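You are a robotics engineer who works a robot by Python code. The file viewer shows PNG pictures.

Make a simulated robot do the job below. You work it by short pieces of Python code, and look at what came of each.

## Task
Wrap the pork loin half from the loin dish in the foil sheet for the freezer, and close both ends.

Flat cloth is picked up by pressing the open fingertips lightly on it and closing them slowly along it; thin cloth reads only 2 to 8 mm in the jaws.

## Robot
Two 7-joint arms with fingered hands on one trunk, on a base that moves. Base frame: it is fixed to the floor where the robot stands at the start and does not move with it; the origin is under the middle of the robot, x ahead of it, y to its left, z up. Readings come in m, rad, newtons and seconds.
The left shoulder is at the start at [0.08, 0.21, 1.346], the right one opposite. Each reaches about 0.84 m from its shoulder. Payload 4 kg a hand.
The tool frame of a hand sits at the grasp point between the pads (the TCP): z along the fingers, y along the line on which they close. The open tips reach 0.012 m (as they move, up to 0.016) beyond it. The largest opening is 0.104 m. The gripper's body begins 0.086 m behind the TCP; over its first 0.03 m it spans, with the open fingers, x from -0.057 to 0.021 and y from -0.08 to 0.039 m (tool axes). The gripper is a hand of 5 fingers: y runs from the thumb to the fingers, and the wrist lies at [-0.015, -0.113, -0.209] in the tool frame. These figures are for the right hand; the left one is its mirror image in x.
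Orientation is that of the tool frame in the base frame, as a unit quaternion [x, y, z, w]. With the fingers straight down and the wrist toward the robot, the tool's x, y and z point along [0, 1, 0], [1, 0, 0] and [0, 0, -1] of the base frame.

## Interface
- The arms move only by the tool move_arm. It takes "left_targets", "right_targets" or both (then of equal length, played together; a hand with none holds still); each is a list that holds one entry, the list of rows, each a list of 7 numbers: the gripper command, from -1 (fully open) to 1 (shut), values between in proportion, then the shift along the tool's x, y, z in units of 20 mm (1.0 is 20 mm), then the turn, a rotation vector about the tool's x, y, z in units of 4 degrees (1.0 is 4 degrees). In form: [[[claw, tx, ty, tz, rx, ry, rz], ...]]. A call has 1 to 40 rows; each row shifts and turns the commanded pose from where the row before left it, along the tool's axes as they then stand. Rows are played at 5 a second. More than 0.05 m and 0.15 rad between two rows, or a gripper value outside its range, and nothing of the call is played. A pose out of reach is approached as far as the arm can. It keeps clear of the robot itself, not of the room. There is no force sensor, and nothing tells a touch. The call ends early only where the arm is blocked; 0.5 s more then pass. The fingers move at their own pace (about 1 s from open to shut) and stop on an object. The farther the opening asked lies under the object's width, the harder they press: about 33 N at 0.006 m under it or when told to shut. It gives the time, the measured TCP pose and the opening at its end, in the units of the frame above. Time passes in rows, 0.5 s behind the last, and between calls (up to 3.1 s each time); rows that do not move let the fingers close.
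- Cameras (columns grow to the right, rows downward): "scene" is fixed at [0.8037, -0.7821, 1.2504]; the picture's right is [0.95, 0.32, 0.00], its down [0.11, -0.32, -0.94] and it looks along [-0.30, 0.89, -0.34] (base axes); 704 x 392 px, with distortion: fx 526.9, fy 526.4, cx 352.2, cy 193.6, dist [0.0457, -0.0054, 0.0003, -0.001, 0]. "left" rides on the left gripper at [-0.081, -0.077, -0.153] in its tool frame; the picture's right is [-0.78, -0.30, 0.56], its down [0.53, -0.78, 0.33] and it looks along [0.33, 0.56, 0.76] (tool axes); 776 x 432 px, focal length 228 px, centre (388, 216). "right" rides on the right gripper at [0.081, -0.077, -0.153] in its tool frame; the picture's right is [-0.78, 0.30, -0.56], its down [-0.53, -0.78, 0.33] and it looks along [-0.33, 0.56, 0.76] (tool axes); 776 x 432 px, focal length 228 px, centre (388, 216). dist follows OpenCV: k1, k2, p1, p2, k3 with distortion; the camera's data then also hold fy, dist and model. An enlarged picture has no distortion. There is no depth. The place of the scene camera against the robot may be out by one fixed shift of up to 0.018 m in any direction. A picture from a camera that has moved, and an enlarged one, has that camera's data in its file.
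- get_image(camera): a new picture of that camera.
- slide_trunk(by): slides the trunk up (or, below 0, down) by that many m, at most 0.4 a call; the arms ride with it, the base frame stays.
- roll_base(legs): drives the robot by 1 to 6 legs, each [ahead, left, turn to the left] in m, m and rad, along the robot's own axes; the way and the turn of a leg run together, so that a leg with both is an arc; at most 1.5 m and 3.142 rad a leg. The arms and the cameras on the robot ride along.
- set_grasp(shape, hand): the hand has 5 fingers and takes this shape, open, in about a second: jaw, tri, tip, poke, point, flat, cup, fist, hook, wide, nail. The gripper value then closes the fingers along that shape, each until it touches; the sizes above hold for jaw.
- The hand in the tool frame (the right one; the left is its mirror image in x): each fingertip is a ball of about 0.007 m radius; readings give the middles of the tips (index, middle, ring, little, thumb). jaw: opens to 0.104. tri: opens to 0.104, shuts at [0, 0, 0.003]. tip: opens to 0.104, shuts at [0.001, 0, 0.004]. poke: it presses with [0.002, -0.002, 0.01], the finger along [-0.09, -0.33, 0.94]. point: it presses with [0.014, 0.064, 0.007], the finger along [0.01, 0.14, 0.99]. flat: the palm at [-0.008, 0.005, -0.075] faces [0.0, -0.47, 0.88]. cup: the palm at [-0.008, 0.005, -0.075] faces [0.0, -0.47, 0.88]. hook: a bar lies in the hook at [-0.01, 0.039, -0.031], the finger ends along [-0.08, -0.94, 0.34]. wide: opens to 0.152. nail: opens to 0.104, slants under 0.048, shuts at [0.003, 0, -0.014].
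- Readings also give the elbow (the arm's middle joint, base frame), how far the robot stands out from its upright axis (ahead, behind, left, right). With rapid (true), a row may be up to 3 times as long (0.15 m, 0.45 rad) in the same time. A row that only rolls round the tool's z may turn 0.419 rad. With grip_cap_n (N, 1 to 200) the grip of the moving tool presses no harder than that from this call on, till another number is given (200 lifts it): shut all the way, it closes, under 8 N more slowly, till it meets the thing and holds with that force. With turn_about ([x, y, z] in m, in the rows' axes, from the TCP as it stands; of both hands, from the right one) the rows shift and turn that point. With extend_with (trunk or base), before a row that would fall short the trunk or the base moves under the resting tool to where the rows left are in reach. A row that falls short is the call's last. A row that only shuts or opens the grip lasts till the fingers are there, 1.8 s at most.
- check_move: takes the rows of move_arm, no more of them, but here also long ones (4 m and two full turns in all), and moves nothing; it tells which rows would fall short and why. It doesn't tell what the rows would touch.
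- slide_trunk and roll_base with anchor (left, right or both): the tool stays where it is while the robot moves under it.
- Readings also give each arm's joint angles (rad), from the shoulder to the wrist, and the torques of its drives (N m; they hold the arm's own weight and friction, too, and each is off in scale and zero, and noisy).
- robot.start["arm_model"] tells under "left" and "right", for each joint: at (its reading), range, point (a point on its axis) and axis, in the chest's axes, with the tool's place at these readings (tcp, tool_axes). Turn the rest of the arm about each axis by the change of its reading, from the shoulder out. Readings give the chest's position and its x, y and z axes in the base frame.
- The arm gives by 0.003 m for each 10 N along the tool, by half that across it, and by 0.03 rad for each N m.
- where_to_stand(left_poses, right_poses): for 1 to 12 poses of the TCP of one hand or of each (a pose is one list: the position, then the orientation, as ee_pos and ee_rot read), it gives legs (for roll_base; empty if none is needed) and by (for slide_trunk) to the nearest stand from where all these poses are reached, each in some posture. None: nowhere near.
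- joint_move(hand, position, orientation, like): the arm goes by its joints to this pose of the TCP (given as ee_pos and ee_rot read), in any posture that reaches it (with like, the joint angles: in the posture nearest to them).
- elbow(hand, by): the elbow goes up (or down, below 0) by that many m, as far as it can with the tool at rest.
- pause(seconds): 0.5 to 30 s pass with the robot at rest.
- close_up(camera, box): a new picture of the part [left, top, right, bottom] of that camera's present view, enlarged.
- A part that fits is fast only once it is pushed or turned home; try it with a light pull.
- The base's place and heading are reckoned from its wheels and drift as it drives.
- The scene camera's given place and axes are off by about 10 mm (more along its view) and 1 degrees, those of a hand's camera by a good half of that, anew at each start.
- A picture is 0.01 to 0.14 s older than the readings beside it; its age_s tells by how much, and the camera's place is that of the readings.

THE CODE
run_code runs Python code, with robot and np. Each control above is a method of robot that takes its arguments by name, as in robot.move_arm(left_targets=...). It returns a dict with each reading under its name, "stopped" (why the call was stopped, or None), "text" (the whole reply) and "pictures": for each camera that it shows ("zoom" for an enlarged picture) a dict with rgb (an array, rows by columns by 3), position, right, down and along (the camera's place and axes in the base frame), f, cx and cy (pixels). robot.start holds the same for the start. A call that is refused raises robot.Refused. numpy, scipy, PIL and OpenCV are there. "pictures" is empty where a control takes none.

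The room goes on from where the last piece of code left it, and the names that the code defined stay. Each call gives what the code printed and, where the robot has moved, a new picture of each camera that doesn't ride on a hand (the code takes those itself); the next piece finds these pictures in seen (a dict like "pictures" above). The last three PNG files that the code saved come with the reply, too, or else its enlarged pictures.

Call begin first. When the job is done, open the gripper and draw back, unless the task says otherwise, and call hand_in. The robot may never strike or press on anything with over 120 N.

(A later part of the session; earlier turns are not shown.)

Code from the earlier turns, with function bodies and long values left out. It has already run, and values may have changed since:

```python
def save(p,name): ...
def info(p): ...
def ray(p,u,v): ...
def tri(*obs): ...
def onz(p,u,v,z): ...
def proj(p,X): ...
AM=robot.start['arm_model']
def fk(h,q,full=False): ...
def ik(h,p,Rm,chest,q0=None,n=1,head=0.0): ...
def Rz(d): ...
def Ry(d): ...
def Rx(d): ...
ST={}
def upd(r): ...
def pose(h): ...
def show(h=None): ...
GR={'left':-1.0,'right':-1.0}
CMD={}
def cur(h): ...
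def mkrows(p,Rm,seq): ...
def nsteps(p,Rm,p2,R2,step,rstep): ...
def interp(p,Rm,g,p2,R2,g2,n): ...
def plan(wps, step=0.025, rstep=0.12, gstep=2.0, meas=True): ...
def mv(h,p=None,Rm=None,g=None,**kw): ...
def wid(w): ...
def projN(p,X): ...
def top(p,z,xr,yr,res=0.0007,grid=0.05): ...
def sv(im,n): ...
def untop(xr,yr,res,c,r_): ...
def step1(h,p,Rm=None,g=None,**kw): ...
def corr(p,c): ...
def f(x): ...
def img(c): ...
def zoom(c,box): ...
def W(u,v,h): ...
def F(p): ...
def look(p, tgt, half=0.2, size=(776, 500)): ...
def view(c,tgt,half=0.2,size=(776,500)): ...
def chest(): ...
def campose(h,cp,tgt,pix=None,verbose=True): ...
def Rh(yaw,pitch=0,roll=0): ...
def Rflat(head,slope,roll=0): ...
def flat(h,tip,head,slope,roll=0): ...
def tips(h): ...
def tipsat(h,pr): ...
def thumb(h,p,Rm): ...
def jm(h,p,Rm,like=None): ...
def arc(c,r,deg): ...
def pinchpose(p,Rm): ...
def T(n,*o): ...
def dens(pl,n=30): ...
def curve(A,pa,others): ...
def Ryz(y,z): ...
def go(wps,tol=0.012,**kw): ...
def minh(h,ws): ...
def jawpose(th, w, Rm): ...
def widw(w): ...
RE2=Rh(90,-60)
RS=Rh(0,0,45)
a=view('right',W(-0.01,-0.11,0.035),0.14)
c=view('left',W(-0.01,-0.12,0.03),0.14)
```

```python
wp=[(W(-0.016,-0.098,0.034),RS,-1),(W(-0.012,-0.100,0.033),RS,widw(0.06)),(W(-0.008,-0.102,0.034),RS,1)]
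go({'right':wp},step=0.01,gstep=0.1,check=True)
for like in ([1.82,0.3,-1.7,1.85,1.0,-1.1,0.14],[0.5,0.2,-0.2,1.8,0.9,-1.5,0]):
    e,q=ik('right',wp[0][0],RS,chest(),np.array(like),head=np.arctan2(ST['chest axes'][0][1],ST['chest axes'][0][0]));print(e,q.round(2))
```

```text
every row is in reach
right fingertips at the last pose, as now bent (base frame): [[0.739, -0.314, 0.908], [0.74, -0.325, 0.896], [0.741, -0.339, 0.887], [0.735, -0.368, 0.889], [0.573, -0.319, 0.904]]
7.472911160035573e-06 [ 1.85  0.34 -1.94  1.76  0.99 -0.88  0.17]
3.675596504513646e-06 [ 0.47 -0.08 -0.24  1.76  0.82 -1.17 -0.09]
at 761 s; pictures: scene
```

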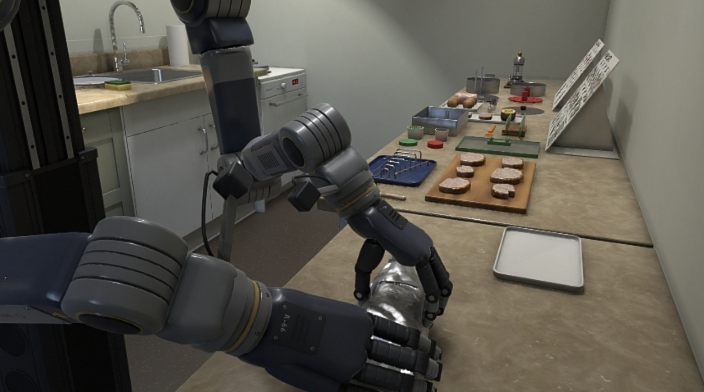

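```python
go({'right':wp[:1]},step=0.01)
show('right');print([F(t) for t in tips('right')])
a=view('right',W(-0.01,-0.11,0.035),0.14);save(a,'a.png')
go({'right':wp[1:2]},step=0.01,gstep=0.1,grip_cap_n=15)
show('right');print([F(t) for t in tips('right')])
a=view('right',W(-0.01,-0.11,0.035),0.14);save(a,'b.png')
c=view('left',W(-0.01,-0.12,0.03),0.14);save(c,'c.png')
```

```text
right at [ 0.6498 -0.3038  0.8939] err [ 0.8 -0.8 -0.1] deg [-0.5  0.  -0.1] w 0.1516
right [ 0.6498 -0.3038  0.8939] y [ 1.    -0.001 -0.001] z [ 0.001  0.701 -0.713] w 0.1516 q [1.782, 0.412, -1.948, 1.773, 1.002, -0.82, 0.241] tq [0.07, 1.83, 1.51, 6.01, 0.3, 1.25, -0.12] el [0.2411, -0.5299, 1.0024]
t 763.0 stopped None
[array([ 0.0667, -0.104 ,  0.0484]), array([ 0.0677, -0.1152,  0.0355]), array([ 0.0684, -0.1303,  0.0268]), array([ 0.063 , -0.1584,  0.0286]), array([-0.0993, -0.109 ,  0.0444])]
right at [ 0.6523 -0.3056  0.8934] err [-0.7 -0.6  0.4] deg [-0.3  0.1 -0.1] w 0.0597
right [ 0.6523 -0.3056  0.8934] y [ 1.    -0.003 -0.001] z [ 0.001  0.704 -0.711] w 0.0597 q [1.627, 0.578, -1.95, 1.756, 1.065, -0.667, 0.361] tq [0.33, 4.9, 2.06, 5.65, 0.27, 1.26, -0.12] el [0.2616, -0.5764, 1.0293]
t 770.1 stopped None
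[array([ 0.0243, -0.0932,  0.0346]), array([ 0.0249, -0.1065,  0.0239]), array([ 0.0248, -0.1207,  0.0137]), array([ 0.0279, -0.1396,  0.0122]), array([-0.0507, -0.0985,  0.0312])]
at 770 s; pictures: scene, a.png, b.png, c.png
```

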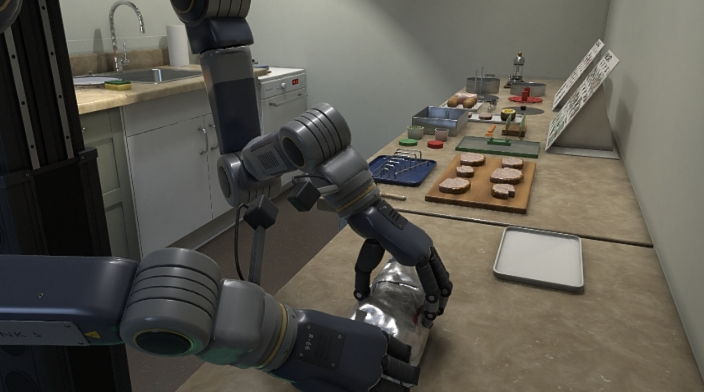

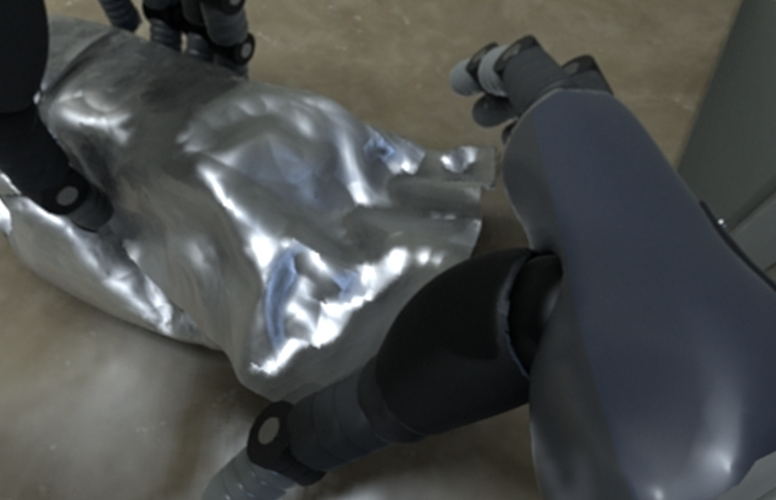

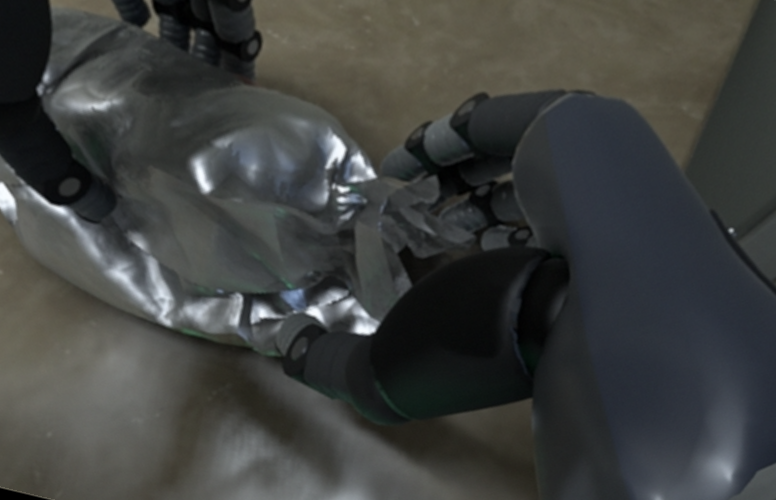

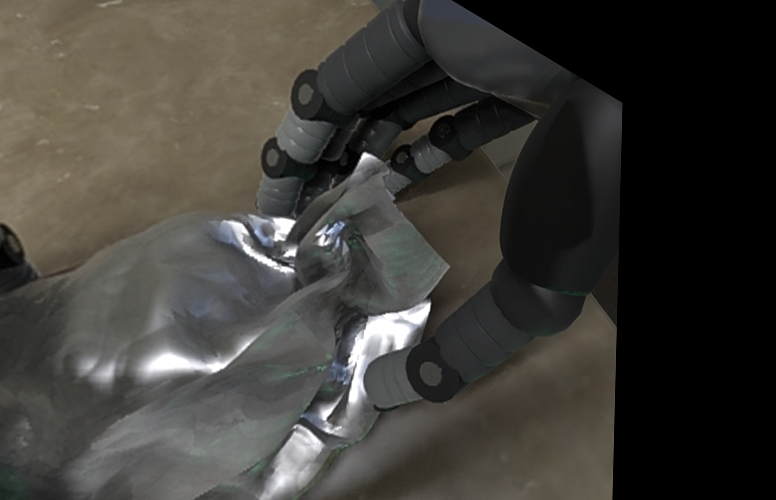

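```python
go({'right':[(W(-0.008,-0.102,0.038),RS,1)]},step=0.01,gstep=0.1,grip_cap_n=15)
upd(robot.pause(seconds=0.7))
show('right');print([F(t) for t in tips('right')])
a=view('right',W(-0.01,-0.11,0.035),0.14);save(a,'b.png')
c=view('left',W(-0.01,-0.12,0.03),0.14);save(c,'c.png')
```

```text
right at [ 0.657  -0.3081  0.8979] err [ 0.  -1.1 -0.1] deg [-0.4 -0.  -0.2] w 0.0119
right [ 0.6571 -0.3066  0.8966] y [ 1.    -0.003 -0.001] z [ 0.001  0.704 -0.711] w 0.0077 q [1.6, 0.578, -1.915, 1.756, 1.068, -0.682, 0.368] tq [0.19, 5.38, 2.25, 5.74, 0.27, 1.14, -0.08] el [0.2618, -0.5777, 1.0278]
t 774.0 stopped None
[array([ 0.0035, -0.0934,  0.0391]), array([ 0.0001, -0.1076,  0.0276]), array([-0.0021, -0.1214,  0.0168]), array([ 0.0002, -0.1408,  0.015 ]), array([-0.0096, -0.1019,  0.0379])]
at 774 s; pictures: scene, b.png, c.png
```

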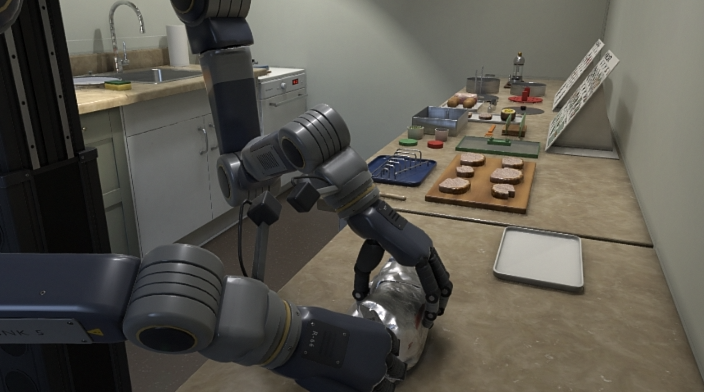

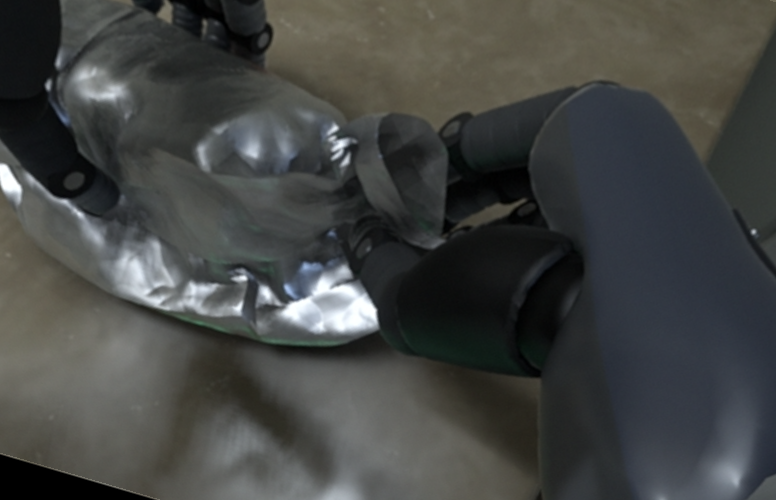

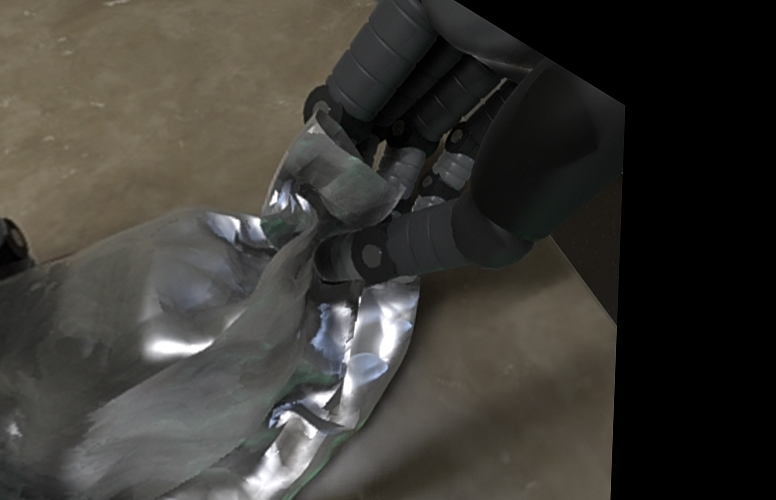

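```python
p=CMD['right'][0]
go({'right':[(p,RS,widw(0.05))]},gstep=0.1)
go({'right':[(p-0.08*RS[:,2],RS,widw(0.05))]},step=0.01)
show('right')
a=view('right',W(-0.01,-0.10,0.03),0.11);save(a,'a.png')
c=view('left',W(-0.01,-0.11,0.03),0.13);save(c,'c.png')
```

```text
right at [ 0.6571 -0.3066  0.8967] err [ 0.1  0.4 -1.3] deg [-0.3  0.1 -0.1] w 0.0487
right at [ 0.6571 -0.3635  0.9555] err [0.1 0.1 0.9] deg [-0.3  0.1 -0.1] w 0.0488
right [ 0.6571 -0.3635  0.9555] y [ 1.    -0.003 -0.001] z [ 0.001  0.704 -0.711] w 0.0488 q [1.621, 0.728, -1.754, 1.845, 1.269, -0.827, 0.337] tq [-0.35, 7.79, 2.84, 4.63, 0.37, 1.2, -0.09] el [0.2567, -0.6094, 1.0534]
t 778.8 stopped None
at 779 s; pictures: scene, a.png, c.png
```

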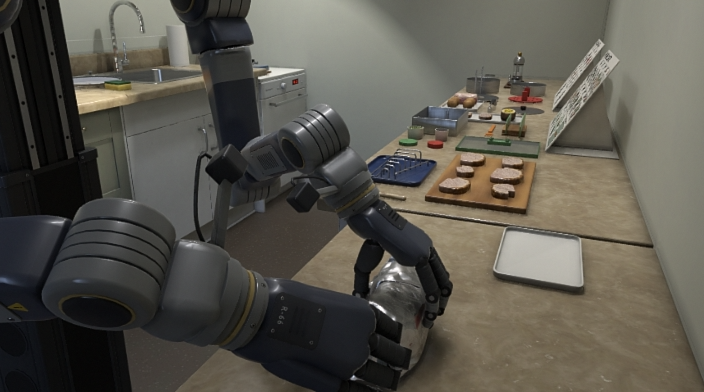

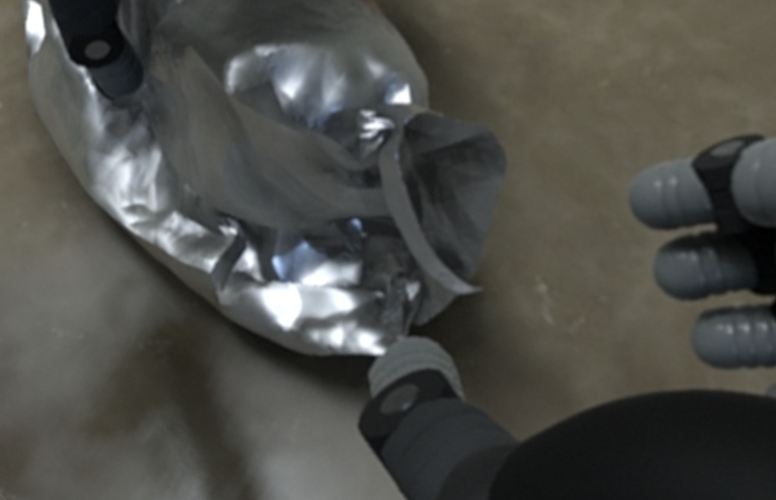

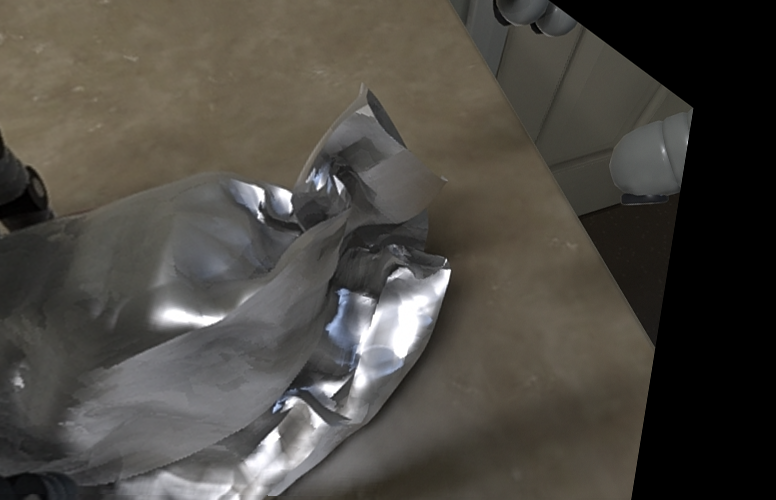

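```python
go({'right':[(np.array([0.67,-0.43,1.0]),RS,widw(0.05))]},step=0.02)
upd(robot.set_grasp(shape='jaw',hand='right'));GR['right']=-1
go({'right':[(np.array([0.70,-0.43,0.98]),RE2,wid(0.035)),(np.array([0.71,-0.42,0.94]),RE2,wid(0.035))]},step=0.02)
show('right')
a=view('right',W(-0.01,-0.11,0.035),0.10);save(a,'a.png')
b=view('scene',W(0,-0.06,0.03),0.13);save(b,'b.png')
```

```text
right at [ 0.6689 -0.4294  1.0004] err [-1.1  0.6  0.4] deg [-0.3  0.1 -0.1] w 0.0488
right at [ 0.7107 -0.4191  0.9399] err [ 0.7  0.9 -0.1] deg [-0.2 -0.3  0.1] w 0.0347
right [ 0.7107 -0.4191  0.9399] y [-0.005  0.502  0.865] z [ 0.001  0.865 -0.502] w 0.0347 q [0.585, 0.988, -1.503, 0.117, 2.848, -2.014, -2.155] tq [0.1, 20.66, 0.73, 0.62, 0.68, -1.03, -0.1] el [0.4867, -0.566, 1.1074]
t 785.5 stopped None
at 786 s; pictures: scene, a.png, b.png
```

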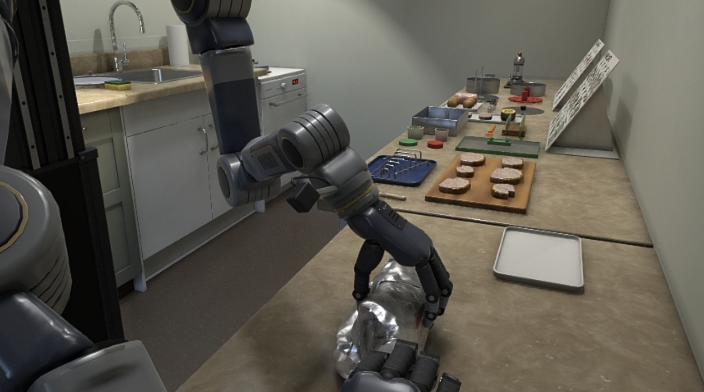

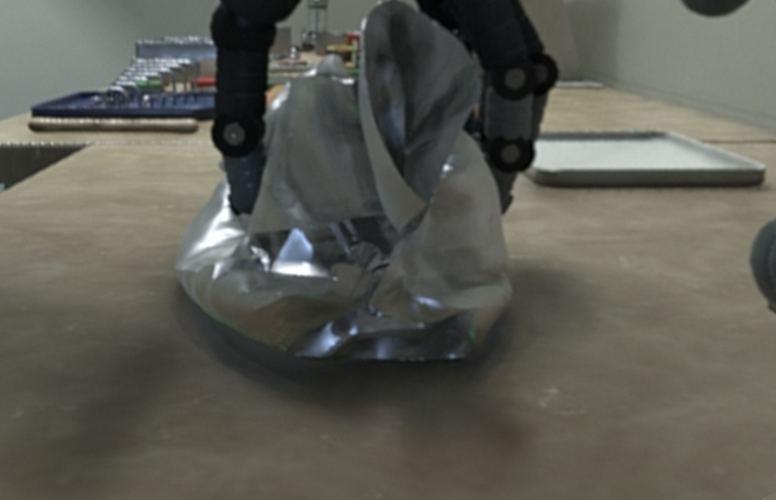

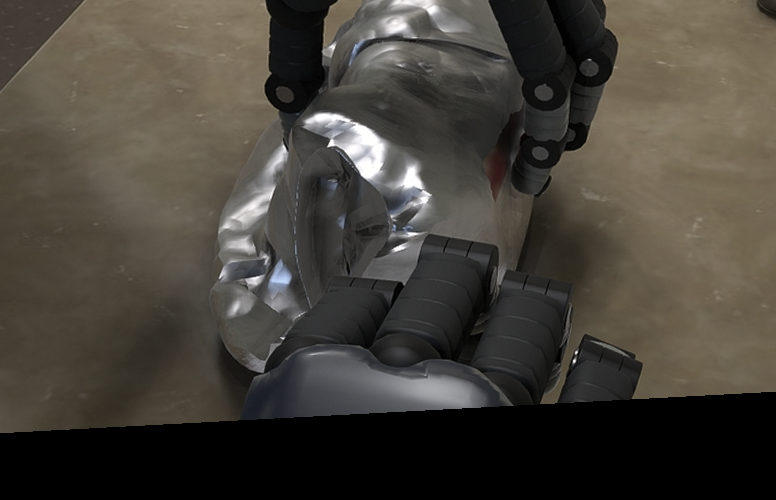

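```python
a=view('right',W(-0.015,-0.11,0.035),0.06);
def bright(p,g=0.6): return (255*(p['rgb']/255.)**g).astype(np.uint8)
sv(bright(a),'a.png')
b=view('scene',W(0.02,-0.03,0.04),0.06);sv(bright(b,0.8),'b.png')
```

```text
at 786 s; pictures: a.png, b.png
```

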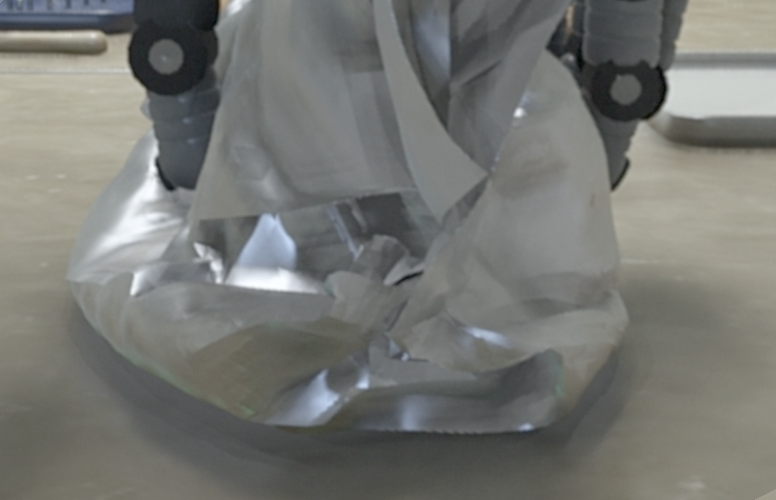

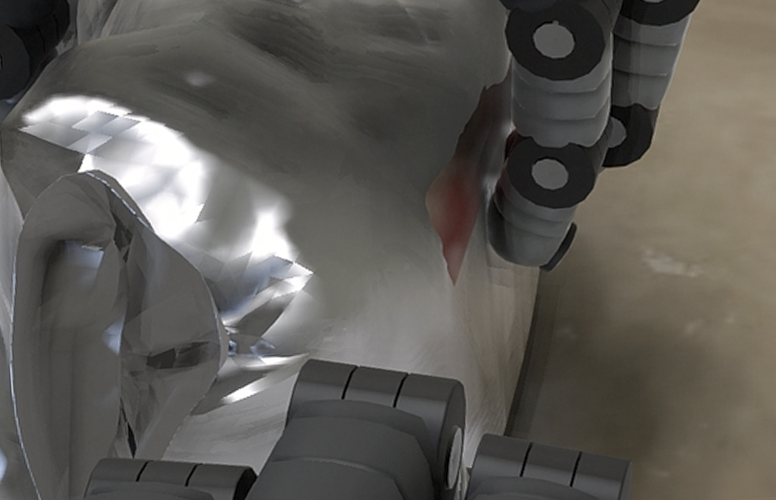

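```python
a=view('right',W(-0.01,-0.11,0.035),0.09);sv(bright(a,0.8),'a.png')
c=view('left',W(-0.015,-0.10,0.03),0.10);sv(bright(c,0.8),'c.png')
print(a['position'],c['position'])
```

```text
[ 0.63   -0.5908  0.9533] [ 0.5841 -0.2867  1.0433]
at 786 s; pictures: a.png, c.png
```

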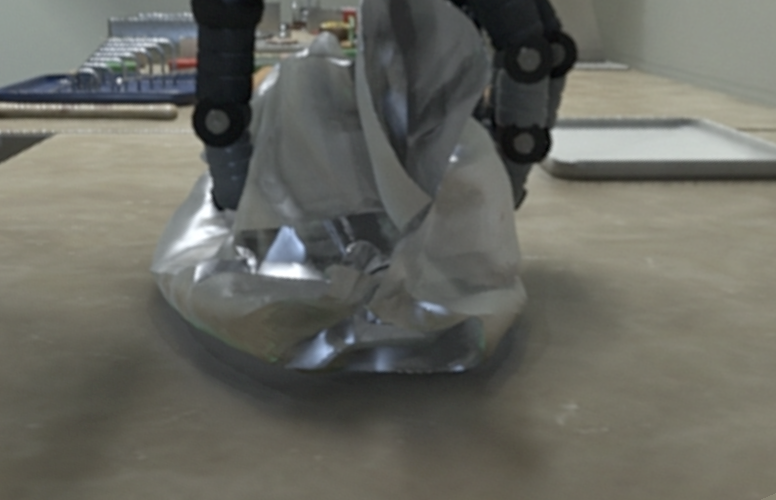

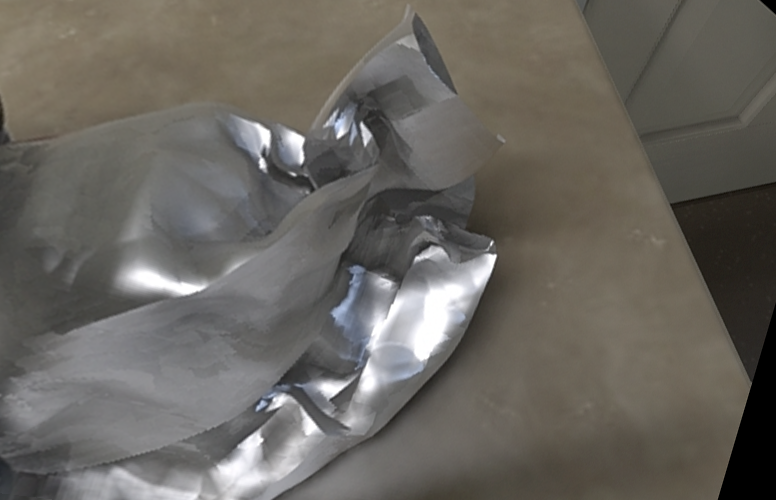

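```python
T('corner',(a,432,200),(c,502,138))
T('bulge tip',(a,325,275),(c,497,252))
T('bulge tip b',(a,350,300),(c,497,252))
T('bulge tip c',(a,375,320),(c,497,252))
T('fold',(a,200,268),(c,345,430))
T('funnel top',(a,385,-12),(c,408,8))
T('neck',(a,385,215),(c,375,170))
T('rim mid',(a,350,245),(c,420,218))
```

```text
corner [-0.0026 -0.1321  0.0504] [0.0001, 0.0001]
bulge tip [-0.0248 -0.1259  0.0332] [0.0005, 0.0005]
bulge tip b [-0.0209 -0.1277  0.0274] [0.0011, 0.0011]
bulge tip c [-0.0172 -0.1293  0.0225] [0.0028, 0.0028]
fold [-0.0552 -0.0783  0.0246] [0.0002, 0.0002]
funnel top [-0.0071 -0.1063  0.0976] [0.0045, 0.0045]
neck [-0.0054 -0.1007  0.0442] [0.0052, 0.0052]
rim mid [-0.0157 -0.109   0.0376] [0.0034, 0.0034]
at 786 s; pictures: none, as the robot has not moved
```

```python
pl=pose('left')[0].copy();CMD.pop('left',None)
go({'left':[(pl,Rh(0),wid(0.10))]},gstep=0.13)
show('left')
b=view('scene',W(0.0,-0.03,0.04),0.12);sv(bright(b,0.8),'a.png')
go({'left':[(pl+[0,0,0.05],Rh(0),wid(0.10))]},step=0.006)
go({'left':[(pl+[0,0,0.13],Rh(0),wid(0.10))]},step=0.015)
b=view('scene',W(0.0,-0.03,0.04),0.12);sv(bright(b,0.8),'b.png')
c=view('left',W(-0.0,0.0,0.03),0.2);sv(bright(c,0.8),'c.png')
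```

```text
left at [ 0.6629 -0.2063  0.8951] err [ 0.1 -0.1 -0.4] deg [ 0.1 -0.1 -0.2] w 0.0951
left [ 0.6629 -0.2063  0.8951] y [ 1.    -0.003  0.001] z [ 0.001  0.001 -1.   ] w 0.0951 q [-0.361, 0.251, -0.353, 1.698, -0.332, -1.435, 0.688] tq [-0.27, 11.18, 0.14, 4.84, -0.75, 0.54, 0.03] el [0.3451, -0.0001, 0.9822]
t 793.4 stopped None
left at [ 0.6617 -0.2051  0.9453] err [-1.1  1.1 -0.2] deg [ 0.1 -0.1 -0.2] w 0.0951
left at [ 0.663  -0.206   1.0247] err [ 0.2  0.2 -0.8] deg [ 0.1 -0.2 -0.2] w 0.0951
at 797 s; pictures: scene, a.png, b.png, c.png
```

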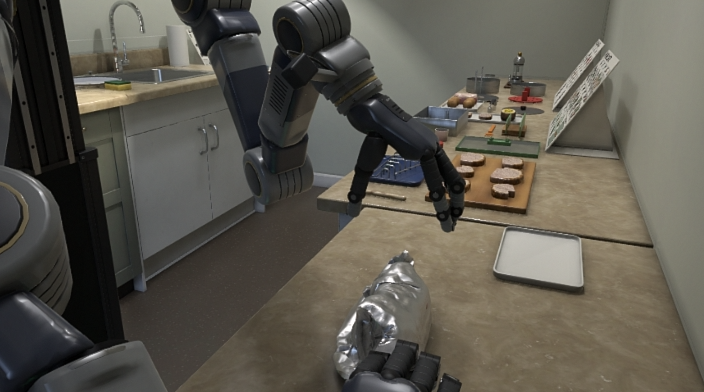

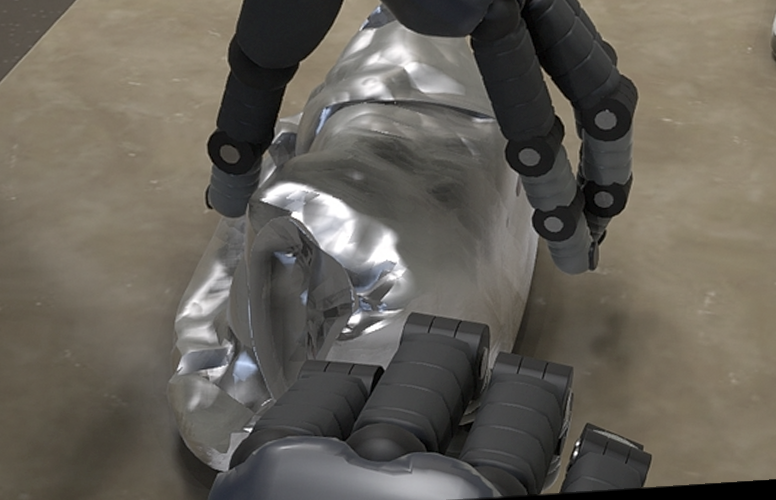

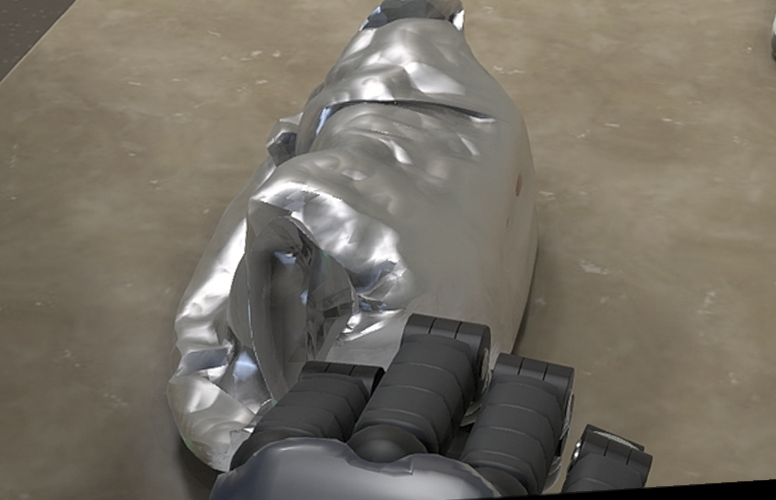

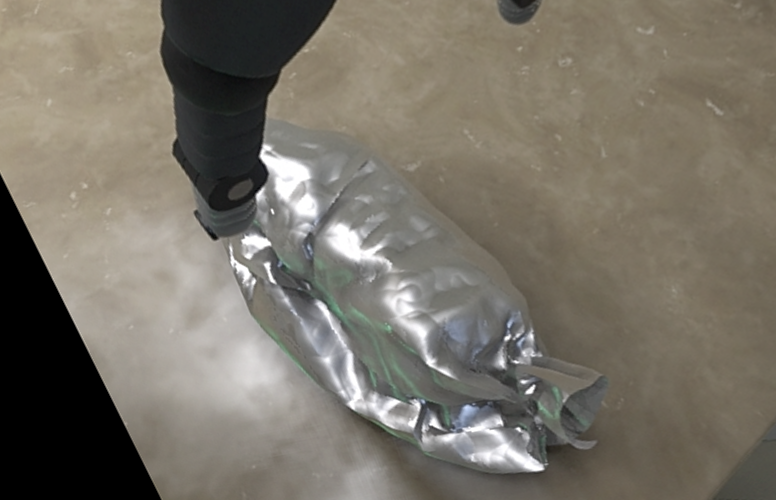

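```python
RL=Rh(-90,-50)
go({'left':[(np.array([0.68,-0.08,1.05]),Rh(-45,-25),wid(0.035)),(np.array([0.72,0.0,1.0]),RL,wid(0.035))]},step=0.02)
show('left')
c=view('left',W(-0.0,0.08,0.035),0.11);sv(bright(c,0.8),'a.png')
go({'left':[(np.array([0.72,-0.0,0.94]),RL,wid(0.035))]},step=0.015)
show('left');print([np.round(t,3) for t in tips('left')])
c=view('left',W(-0.0,0.10,0.035),0.09);sv(bright(c,0.8),'c.png');print(c['position'])
```

```text
left at [0.7198 0.0025 0.9995] err [-0.2  2.5 -0.5] deg [0.2 0.3 0. ] w 0.0349
left [0.7198 0.0025 0.9995] y [ 0.003 -0.645  0.764] z [-0.003 -0.764 -0.645] w 0.0349 q [0.499, 0.77, -0.07, 0.747, 1.532, -2.016, -1.658] tq [-0.15, 17.88, 0.87, 4.41, 1.82, -0.06, 0.07] el [0.461, 0.1066, 1.0481]
t 801.5 stopped None
left at [0.72   0.0005 0.9388] err [ 0.   0.5 -1.2] deg [-0.1  0.1 -0. ] w 0.0349
left [0.72   0.0005 0.9388] y [ 0.001 -0.642  0.767] z [-0.002 -0.767 -0.642] w 0.0349 q [0.501, 0.799, -0.101, 0.492, 1.461, -1.983, -1.902] tq [0.41, 17.92, 0.62, 4.18, 1.64, -0.32, 0.07] el [0.4669, 0.1069, 1.0496]
t 802.7 stopped None
[array([ 0.714, -0.018,  0.955]), array([ 0.731, -0.018,  0.956]), array([ 0.748, -0.018,  0.958]), array([ 0.764, -0.008,  0.967]), array([0.72 , 0.014, 0.917])]
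[0.6374 0.1647 0.9741]
at 803 s; pictures: scene, a.png, c.png
```

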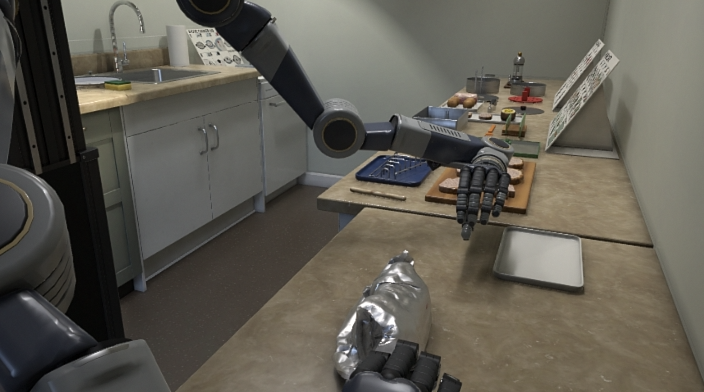

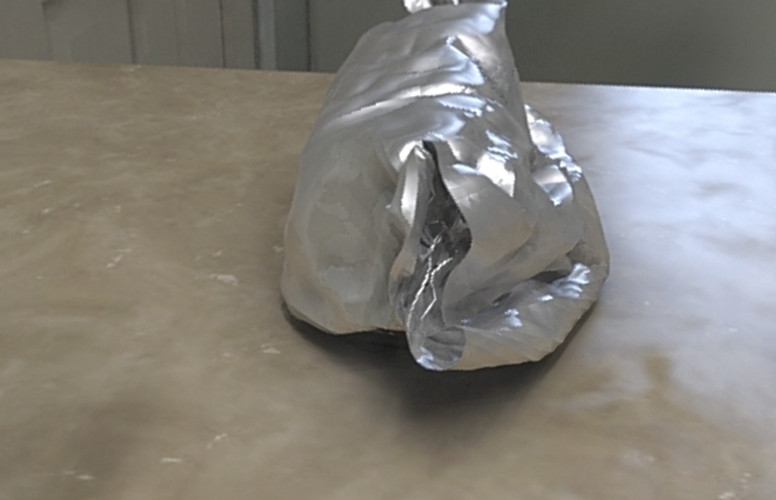

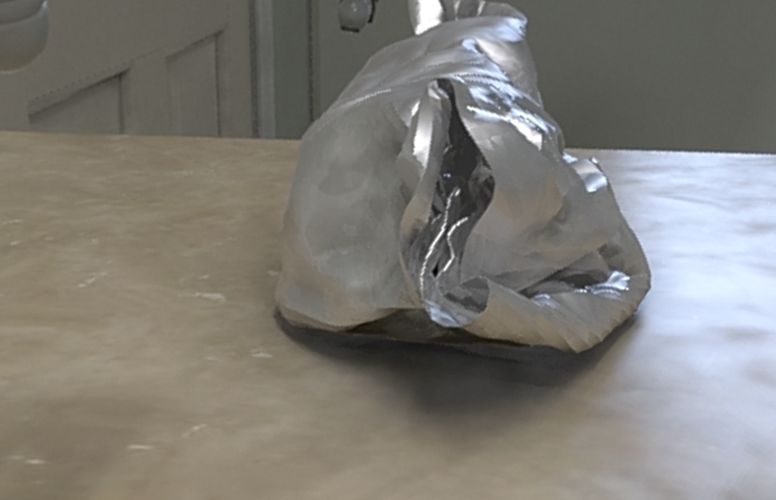

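```python
hd=np.arctan2(ST['chest axes'][0][1],ST['chest axes'][0][0])
for Rm,p in ((Rh(-25,-45),[0.62,-0.10,0.98]),(Rh(-35,-50),[0.62,-0.10,0.96]),(Rh(0,-45),[0.62,-0.08,0.97])):
    e,q=ik('left',np.array(p),Rm,chest(),np.array([0.3,0.3,0.3,1.5,0.9,-1.6,-0.3]),head=hd);print(round(e,4),q.round(2),np.array(p)+Rm@np.array([-0.081,-0.077,-0.153]))
go({'left':[(np.array([0.69,-0.03,1.02]),Rh(-60,-50),wid(0.035)),(np.array([0.62,-0.10,0.99]),Rh(-35,-50),wid(0.035))]},step=0.02,check=True)
```

```text
0.0 [ 0.21 -0.55 -0.12  2.11  1.24 -0.55 -1.34] [ 0.4384 -0.1047  1.0337]
0.0 [ 0.45 -0.46 -0.12  1.94  1.52 -0.94 -1.64] [ 0.437  -0.0707  0.9994]
0.0 [ 0.43 -0.74 -0.5   2.08  0.44  0.01 -0.77] [ 0.4574 -0.161   1.0237]
every row is in reach
left fingertips at the last pose, as now bent (base frame): [[0.631, -0.114, 1.006], [0.642, -0.101, 1.006], [0.649, -0.087, 1.009], [0.651, -0.068, 1.018], [0.608, -0.091, 0.969]]
at 803 s; pictures: scene
```

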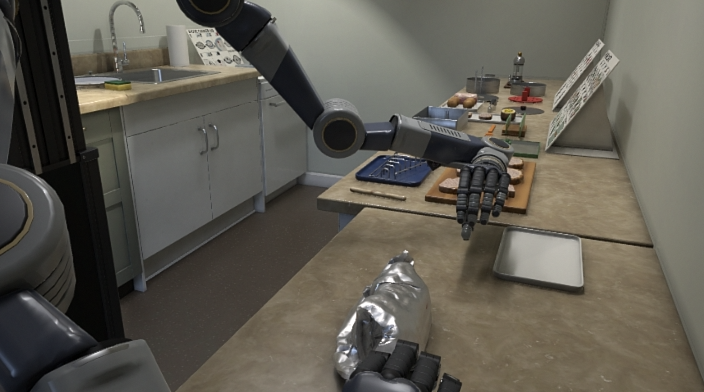

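```python
go({'left':[(np.array([0.69,-0.03,1.02]),Rh(-60,-50),wid(0.035)),(np.array([0.62,-0.10,0.99]),Rh(-35,-50),wid(0.035))]},step=0.02)
show('left')
c=view('left',W(-0.02,0.0,0.035),0.16);sv(bright(c,0.8),'a.png');print(c['position'])
go({'left':[(np.array([0.56,-0.12,0.93]),Rh(-25,-55),wid(0.035))]},step=0.015,check=True)
```

```text
left at [ 0.6198 -0.0996  0.99  ] err [-0.2  0.4  0. ] deg [-0.3  0.1 -0. ] w 0.0349
left [ 0.6198 -0.0996  0.99  ] y [ 0.528 -0.365  0.766] z [ 0.626 -0.443 -0.642] w 0.0349 q [0.452, -0.464, -0.127, 2.04, 1.443, -0.946, -1.518] tq [-0.49, 1.06, -1.09, 5.07, 1.52, 0.14, 0.07] el [0.1523, -0.0511, 1.0157]
t 805.4 stopped None
[ 0.4387 -0.0738  1.0263]
every row is in reach
left fingertips at the last pose, as now bent (base frame): [[0.573, -0.132, 0.947], [0.58, -0.116, 0.948], [0.585, -0.101, 0.95], [0.583, -0.082, 0.959], [0.549, -0.114, 0.908]]
at 805 s; pictures: scene, a.png
```

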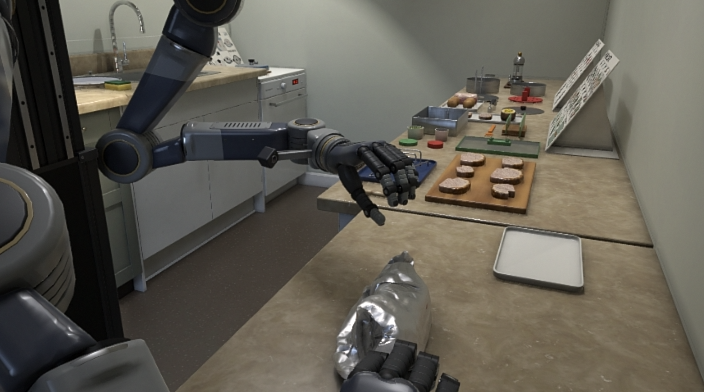

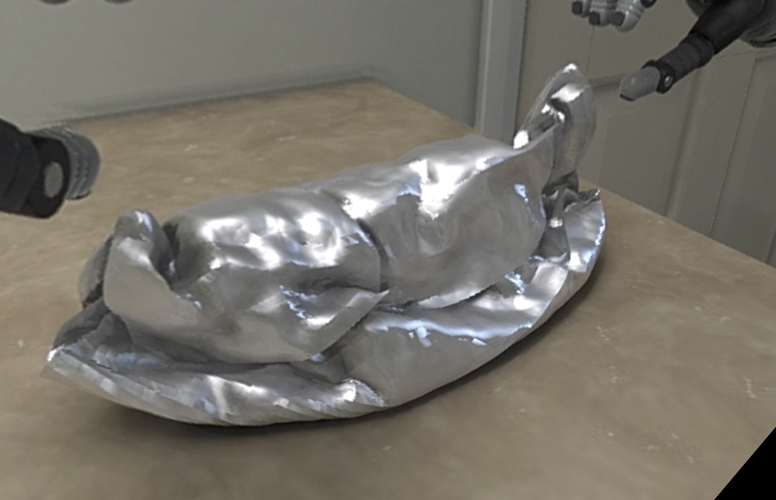

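```python
go({'left':[(np.array([0.57,-0.11,0.97]),Rh(-28,-55),wid(0.035)),(np.array([0.56,-0.12,0.93]),Rh(-25,-55),wid(0.035))]},step=0.015)
show('left')
c2=view('left',W(-0.02,0.0,0.035),0.16);sv(bright(c2,0.7),'a.png');print(c2['position'])
a=view('right',W(-0.01,-0.11,0.035),0.10);sv(bright(a,0.7),'b.png')
```

```text
left at [ 0.5596 -0.1184  0.9293] err [-0.4  1.6 -0.7] deg [ 0.1  0.2 -0. ] w 0.0349
left [ 0.5596 -0.1184  0.9293] y [ 0.523 -0.244  0.817] z [ 0.74  -0.346 -0.577] w 0.0349 q [0.351, -0.771, -0.133, 1.869, 2.044, -0.796, -2.293] tq [-0.05, -4.5, -1.12, 5.45, 1.22, -0.8, -0.02] el [0.0775, -0.0614, 1.0771]
t 808.0 stopped None
[ 0.3745 -0.1227  0.9508]
at 808 s; pictures: scene, a.png, b.png
```

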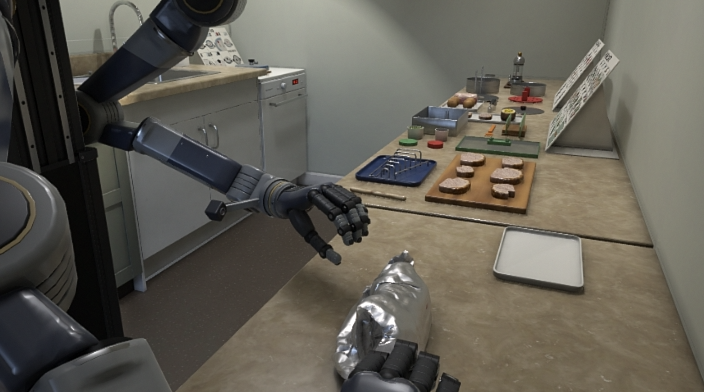

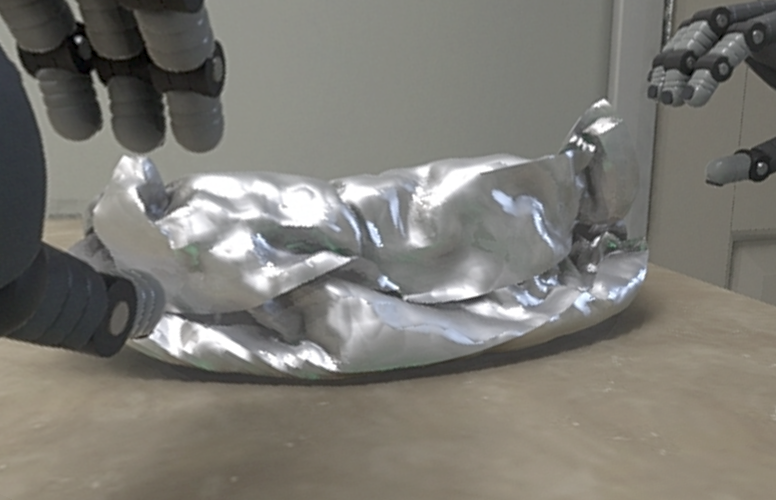

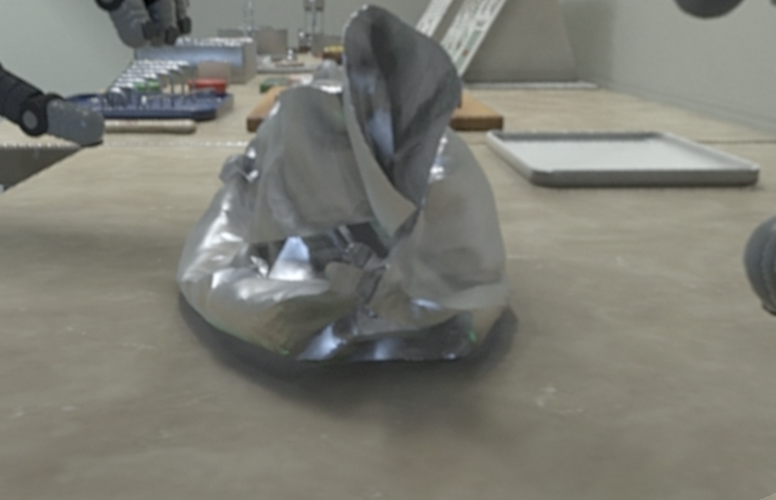

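```python
go({'left':[(np.array([0.58,-0.10,1.0]),Rh(-30,-50),wid(0.035)),(np.array([0.66,0.02,1.02]),Rh(-60,-50),wid(0.035)),(np.array([0.70,0.04,0.98]),Rh(-75,-50),wid(0.035))]},step=0.02)
show('left')
go({'right':[(np.array([0.68,-0.42,1.03]),RE2,wid(0.035))]},step=0.02)
jm('right',np.array([0.66,-0.30,1.05]),Rh(0),like=np.array([0.36,0.26,0.35,1.7,0.33,-1.44,-0.69]))
a=view('right',W(-0.0,0.0,0.03),0.19);sv(bright(a,0.8),'a.png');print(a['position'])
sv(top(a,0.885,(0.55,0.76),(-0.38,-0.03),res=0.0004,grid=0.02),'b.png')
c=view('left',W(-0.01,0.05,0.035),0.12);sv(bright(c,0.8),'c.png');print(c['position'])
```

```text
left at [0.7011 0.0407 0.9787] err [ 1.1  0.7 -1.3] deg [-0.2  0.1  0.5] w 0.0349
left [0.7011 0.0407 0.9787] y [ 0.174 -0.617  0.768] z [ 0.204 -0.74  -0.641] w 0.0349 q [0.468, 0.574, 0.295, 1.002, 1.351, -2.011, -1.609] tq [-0.07, 15.21, -0.11, 4.19, 1.87, 0.01, 0.07] el [0.4245, 0.0748, 1.0107]
t 812.0 stopped None
right at [ 0.6795 -0.4199  1.0305] err [-0.5  0.1  0.5] deg [-0.3 -0.1 -0.1] w 0.0347
ik 0.0 [-0.33  0.48 -0.03  2.06 -0.21 -1.92  0.22]
right [ 0.6596 -0.3001  1.049 ] y [ 1.    -0.001  0.003] z [ 0.003 -0.003 -1.   ] w 0.0347 q [-1.243, 0.855, 1.122, 2.07, -0.744, -1.618, -0.374] tq [0.7, 12.12, -3.75, 2.3, 0.27, 1.04, -0.1] el [0.3435, -0.1916, 1.0711]
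t 818.8 stopped None
[ 0.5864 -0.222   1.2026]
[0.5782 0.1794 1.0152]
at 819 s; pictures: scene, a.png, b.png, c.png
```

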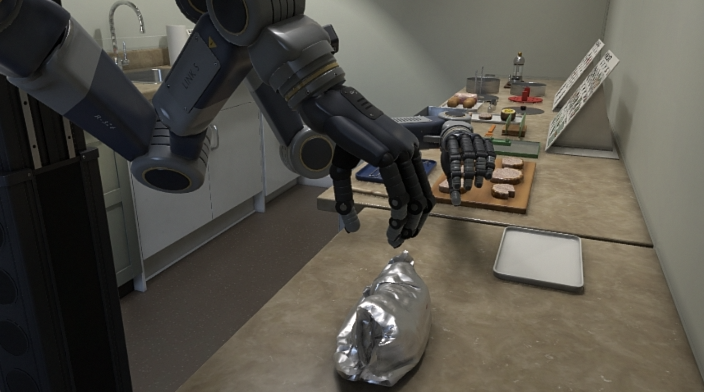

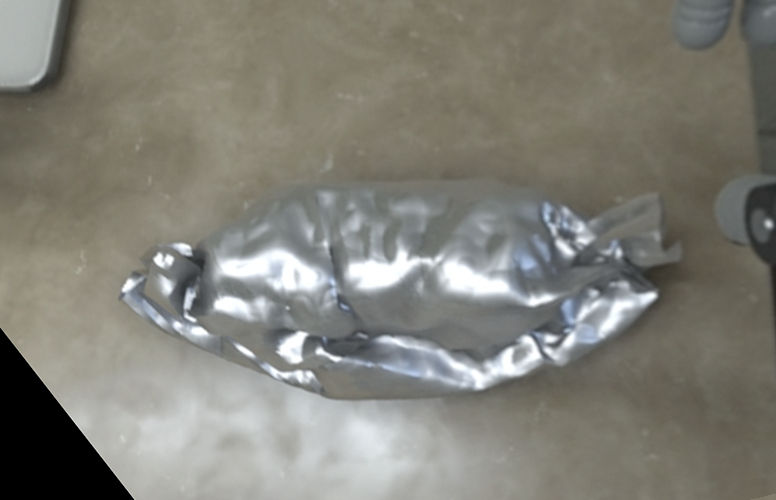

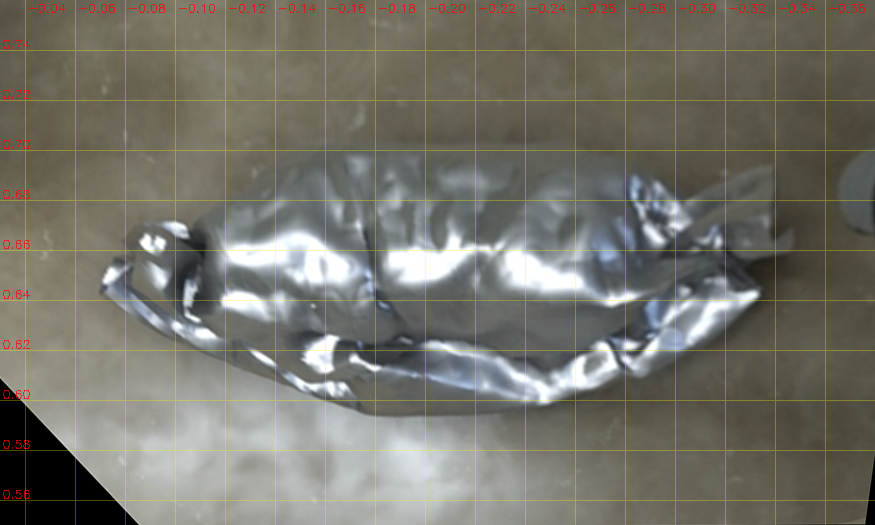

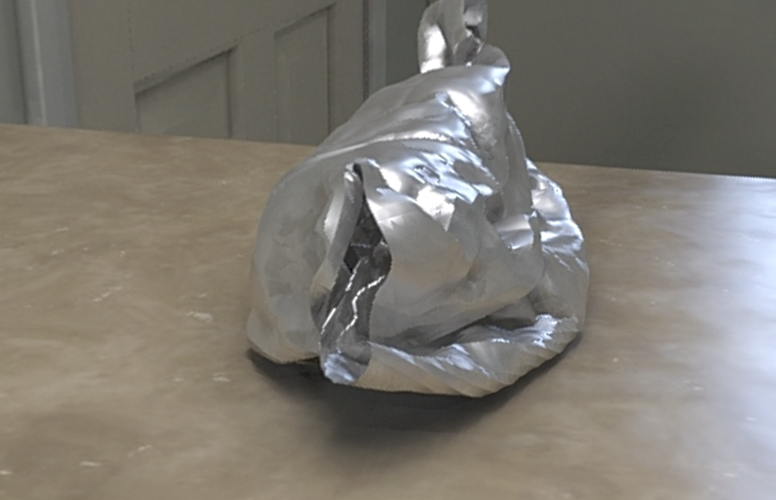

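```python
upd(robot.set_grasp(shape='wide',hand='right'));GR['right']=-1;CMD.pop('right',None)
RP=Rh(0,-8)
def zoff(w): return np.interp(w,[0.06,0.08,0.10,0.124,0.152],[0.003,0.002,-0.001,-0.006,-0.0146])
def wpose(th,w,Rm): return (np.array(th)-Rm@np.array([0,-(w/2+0.007),zoff(w)]),Rm,widw(w))
y0=-0.205
go({'right':[wpose([0.578,y0,0.99],0.128,RP)]},step=0.02)
show('right');print([np.round(t,4) for t in tips('right')])
go({'right':[wpose([0.578,y0,0.875],0.128,RP)]},step=0.01)
show('right');print([np.round(t,4) for t in tips('right')])
c=view('left',W(-0.01,0.02,0.035),0.12);sv(bright(c,0.8),'c.png')
b=view('scene',W(-0.01,-0.03,0.04),0.13);sv(bright(b,0.8),'b.png')
```

```text
right at [ 0.6492 -0.2041  0.9946] err [-0.1  0.9  1.9] deg [ 0.2  0.4 -0.1] w 0.1299
right [ 0.6492 -0.2041  0.9946] y [ 0.991 -0.002  0.133] z [ 0.133  0.003 -0.991] w 0.1299 q [-1.684, 0.632, 1.248, 1.958, -0.782, -1.292, 0.117] tq [0.87, 10.27, -3.8, 4.05, -0.01, 1.32, -0.11] el [0.249, -0.2387, 1.0292]
t 821.4 stopped None
[array([ 0.7185, -0.1986,  1.0077]), array([ 0.7177, -0.2155,  1.0068]), array([ 0.7196, -0.2321,  1.0108]), array([ 0.7125, -0.2483,  1.0299]), array([ 0.577 , -0.2042,  0.9914])]
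right at [ 0.65   -0.2046  0.8785] err [0.7 0.4 0.8] deg [ 0.2  0.4 -0.1] w 0.1275
right [ 0.65   -0.2046  0.8785] y [ 0.991 -0.002  0.133] z [ 0.133  0.003 -0.991] w 0.1275 q [-1.696, 0.148, 1.077, 1.756, -0.569, -1.168, 0.623] tq [-0.29, 4.54, -1.45, 6.16, -0.33, 1.25, -0.03] el [0.2662, -0.3777, 0.9798]
t 824.2 stopped None
[array([ 0.7196, -0.1989,  0.8916]), array([ 0.7201, -0.2159,  0.8906]), array([ 0.7204, -0.2326,  0.8947]), array([ 0.7133, -0.2488,  0.9138]), array([ 0.5776, -0.204 ,  0.8744])]
at 824 s; pictures: scene, c.png, b.png
```

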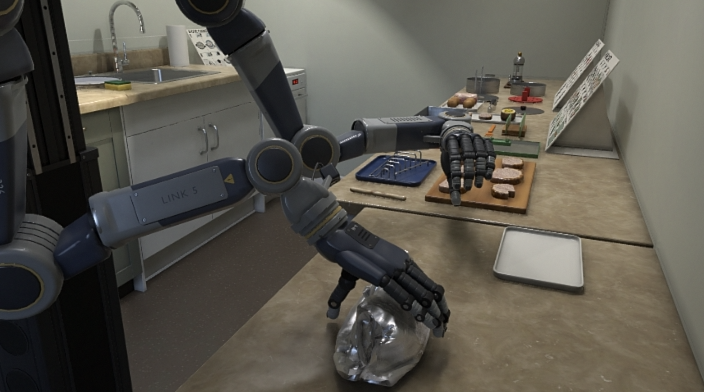

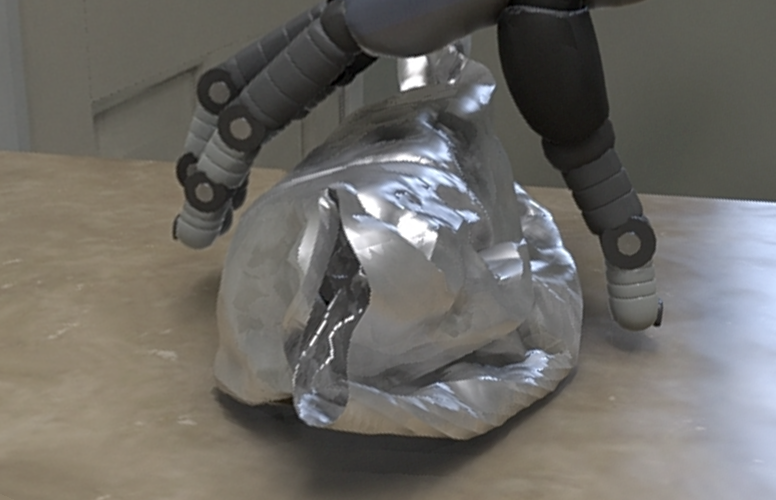

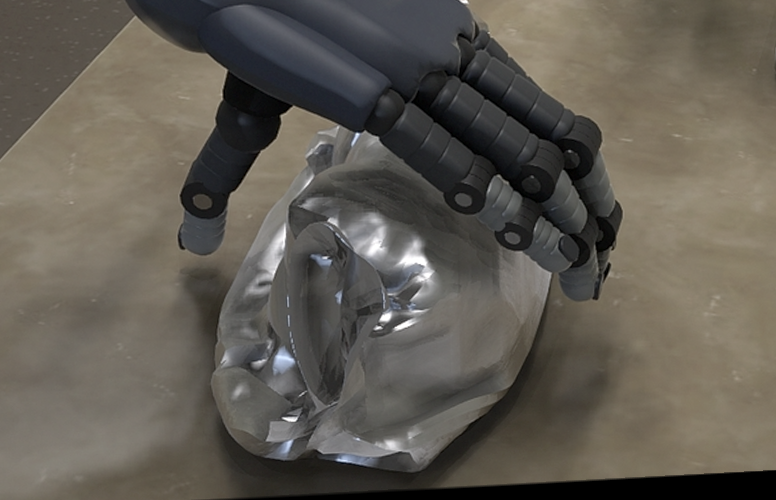

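```python
go({'right':[wpose([0.600,y0,0.875],0.10,RP),wpose([0.612,y0,0.879],0.084,RP),wpose([0.618,y0,0.886],0.075,RP)]},step=0.005,gstep=0.07,grip_cap_n=8)
show('right');print([np.round(t,4) for t in tips('right')])
c=view('left',W(-0.01,0.02,0.035),0.12);sv(bright(c,0.8),'c.png')
b=view('scene',W(-0.01,-0.03,0.04),0.13);sv(bright(b,0.8),'b.png')
a=view('right',W(-0.03,0.02,0.03),0.14);sv(bright(a,0.8),'a.png')
```

```text
right at [ 0.6617 -0.2023  0.8943] err [-0.1  2.7 -0.1] deg [ 0.2  0.4 -0.1] w 0.0875
right [ 0.6617 -0.2023  0.8943] y [ 0.991 -0.002  0.133] z [ 0.133  0.003 -0.991] w 0.0875 q [-1.532, 0.208, 0.962, 1.759, -0.564, -1.19, 0.541] tq [-0.06, 6.61, -1.73, 6.26, -0.38, 1.42, -0.03] el [0.2747, -0.3571, 0.9801]
t 827.1 stopped None
[array([ 0.7057, -0.1968,  0.8935]), array([ 0.7123, -0.214 ,  0.8969]), array([ 0.7095, -0.2296,  0.9005]), array([ 0.7058, -0.2452,  0.9136]), array([ 0.6222, -0.2022,  0.8852])]
at 828 s; pictures: scene, c.png, b.png, a.png
```

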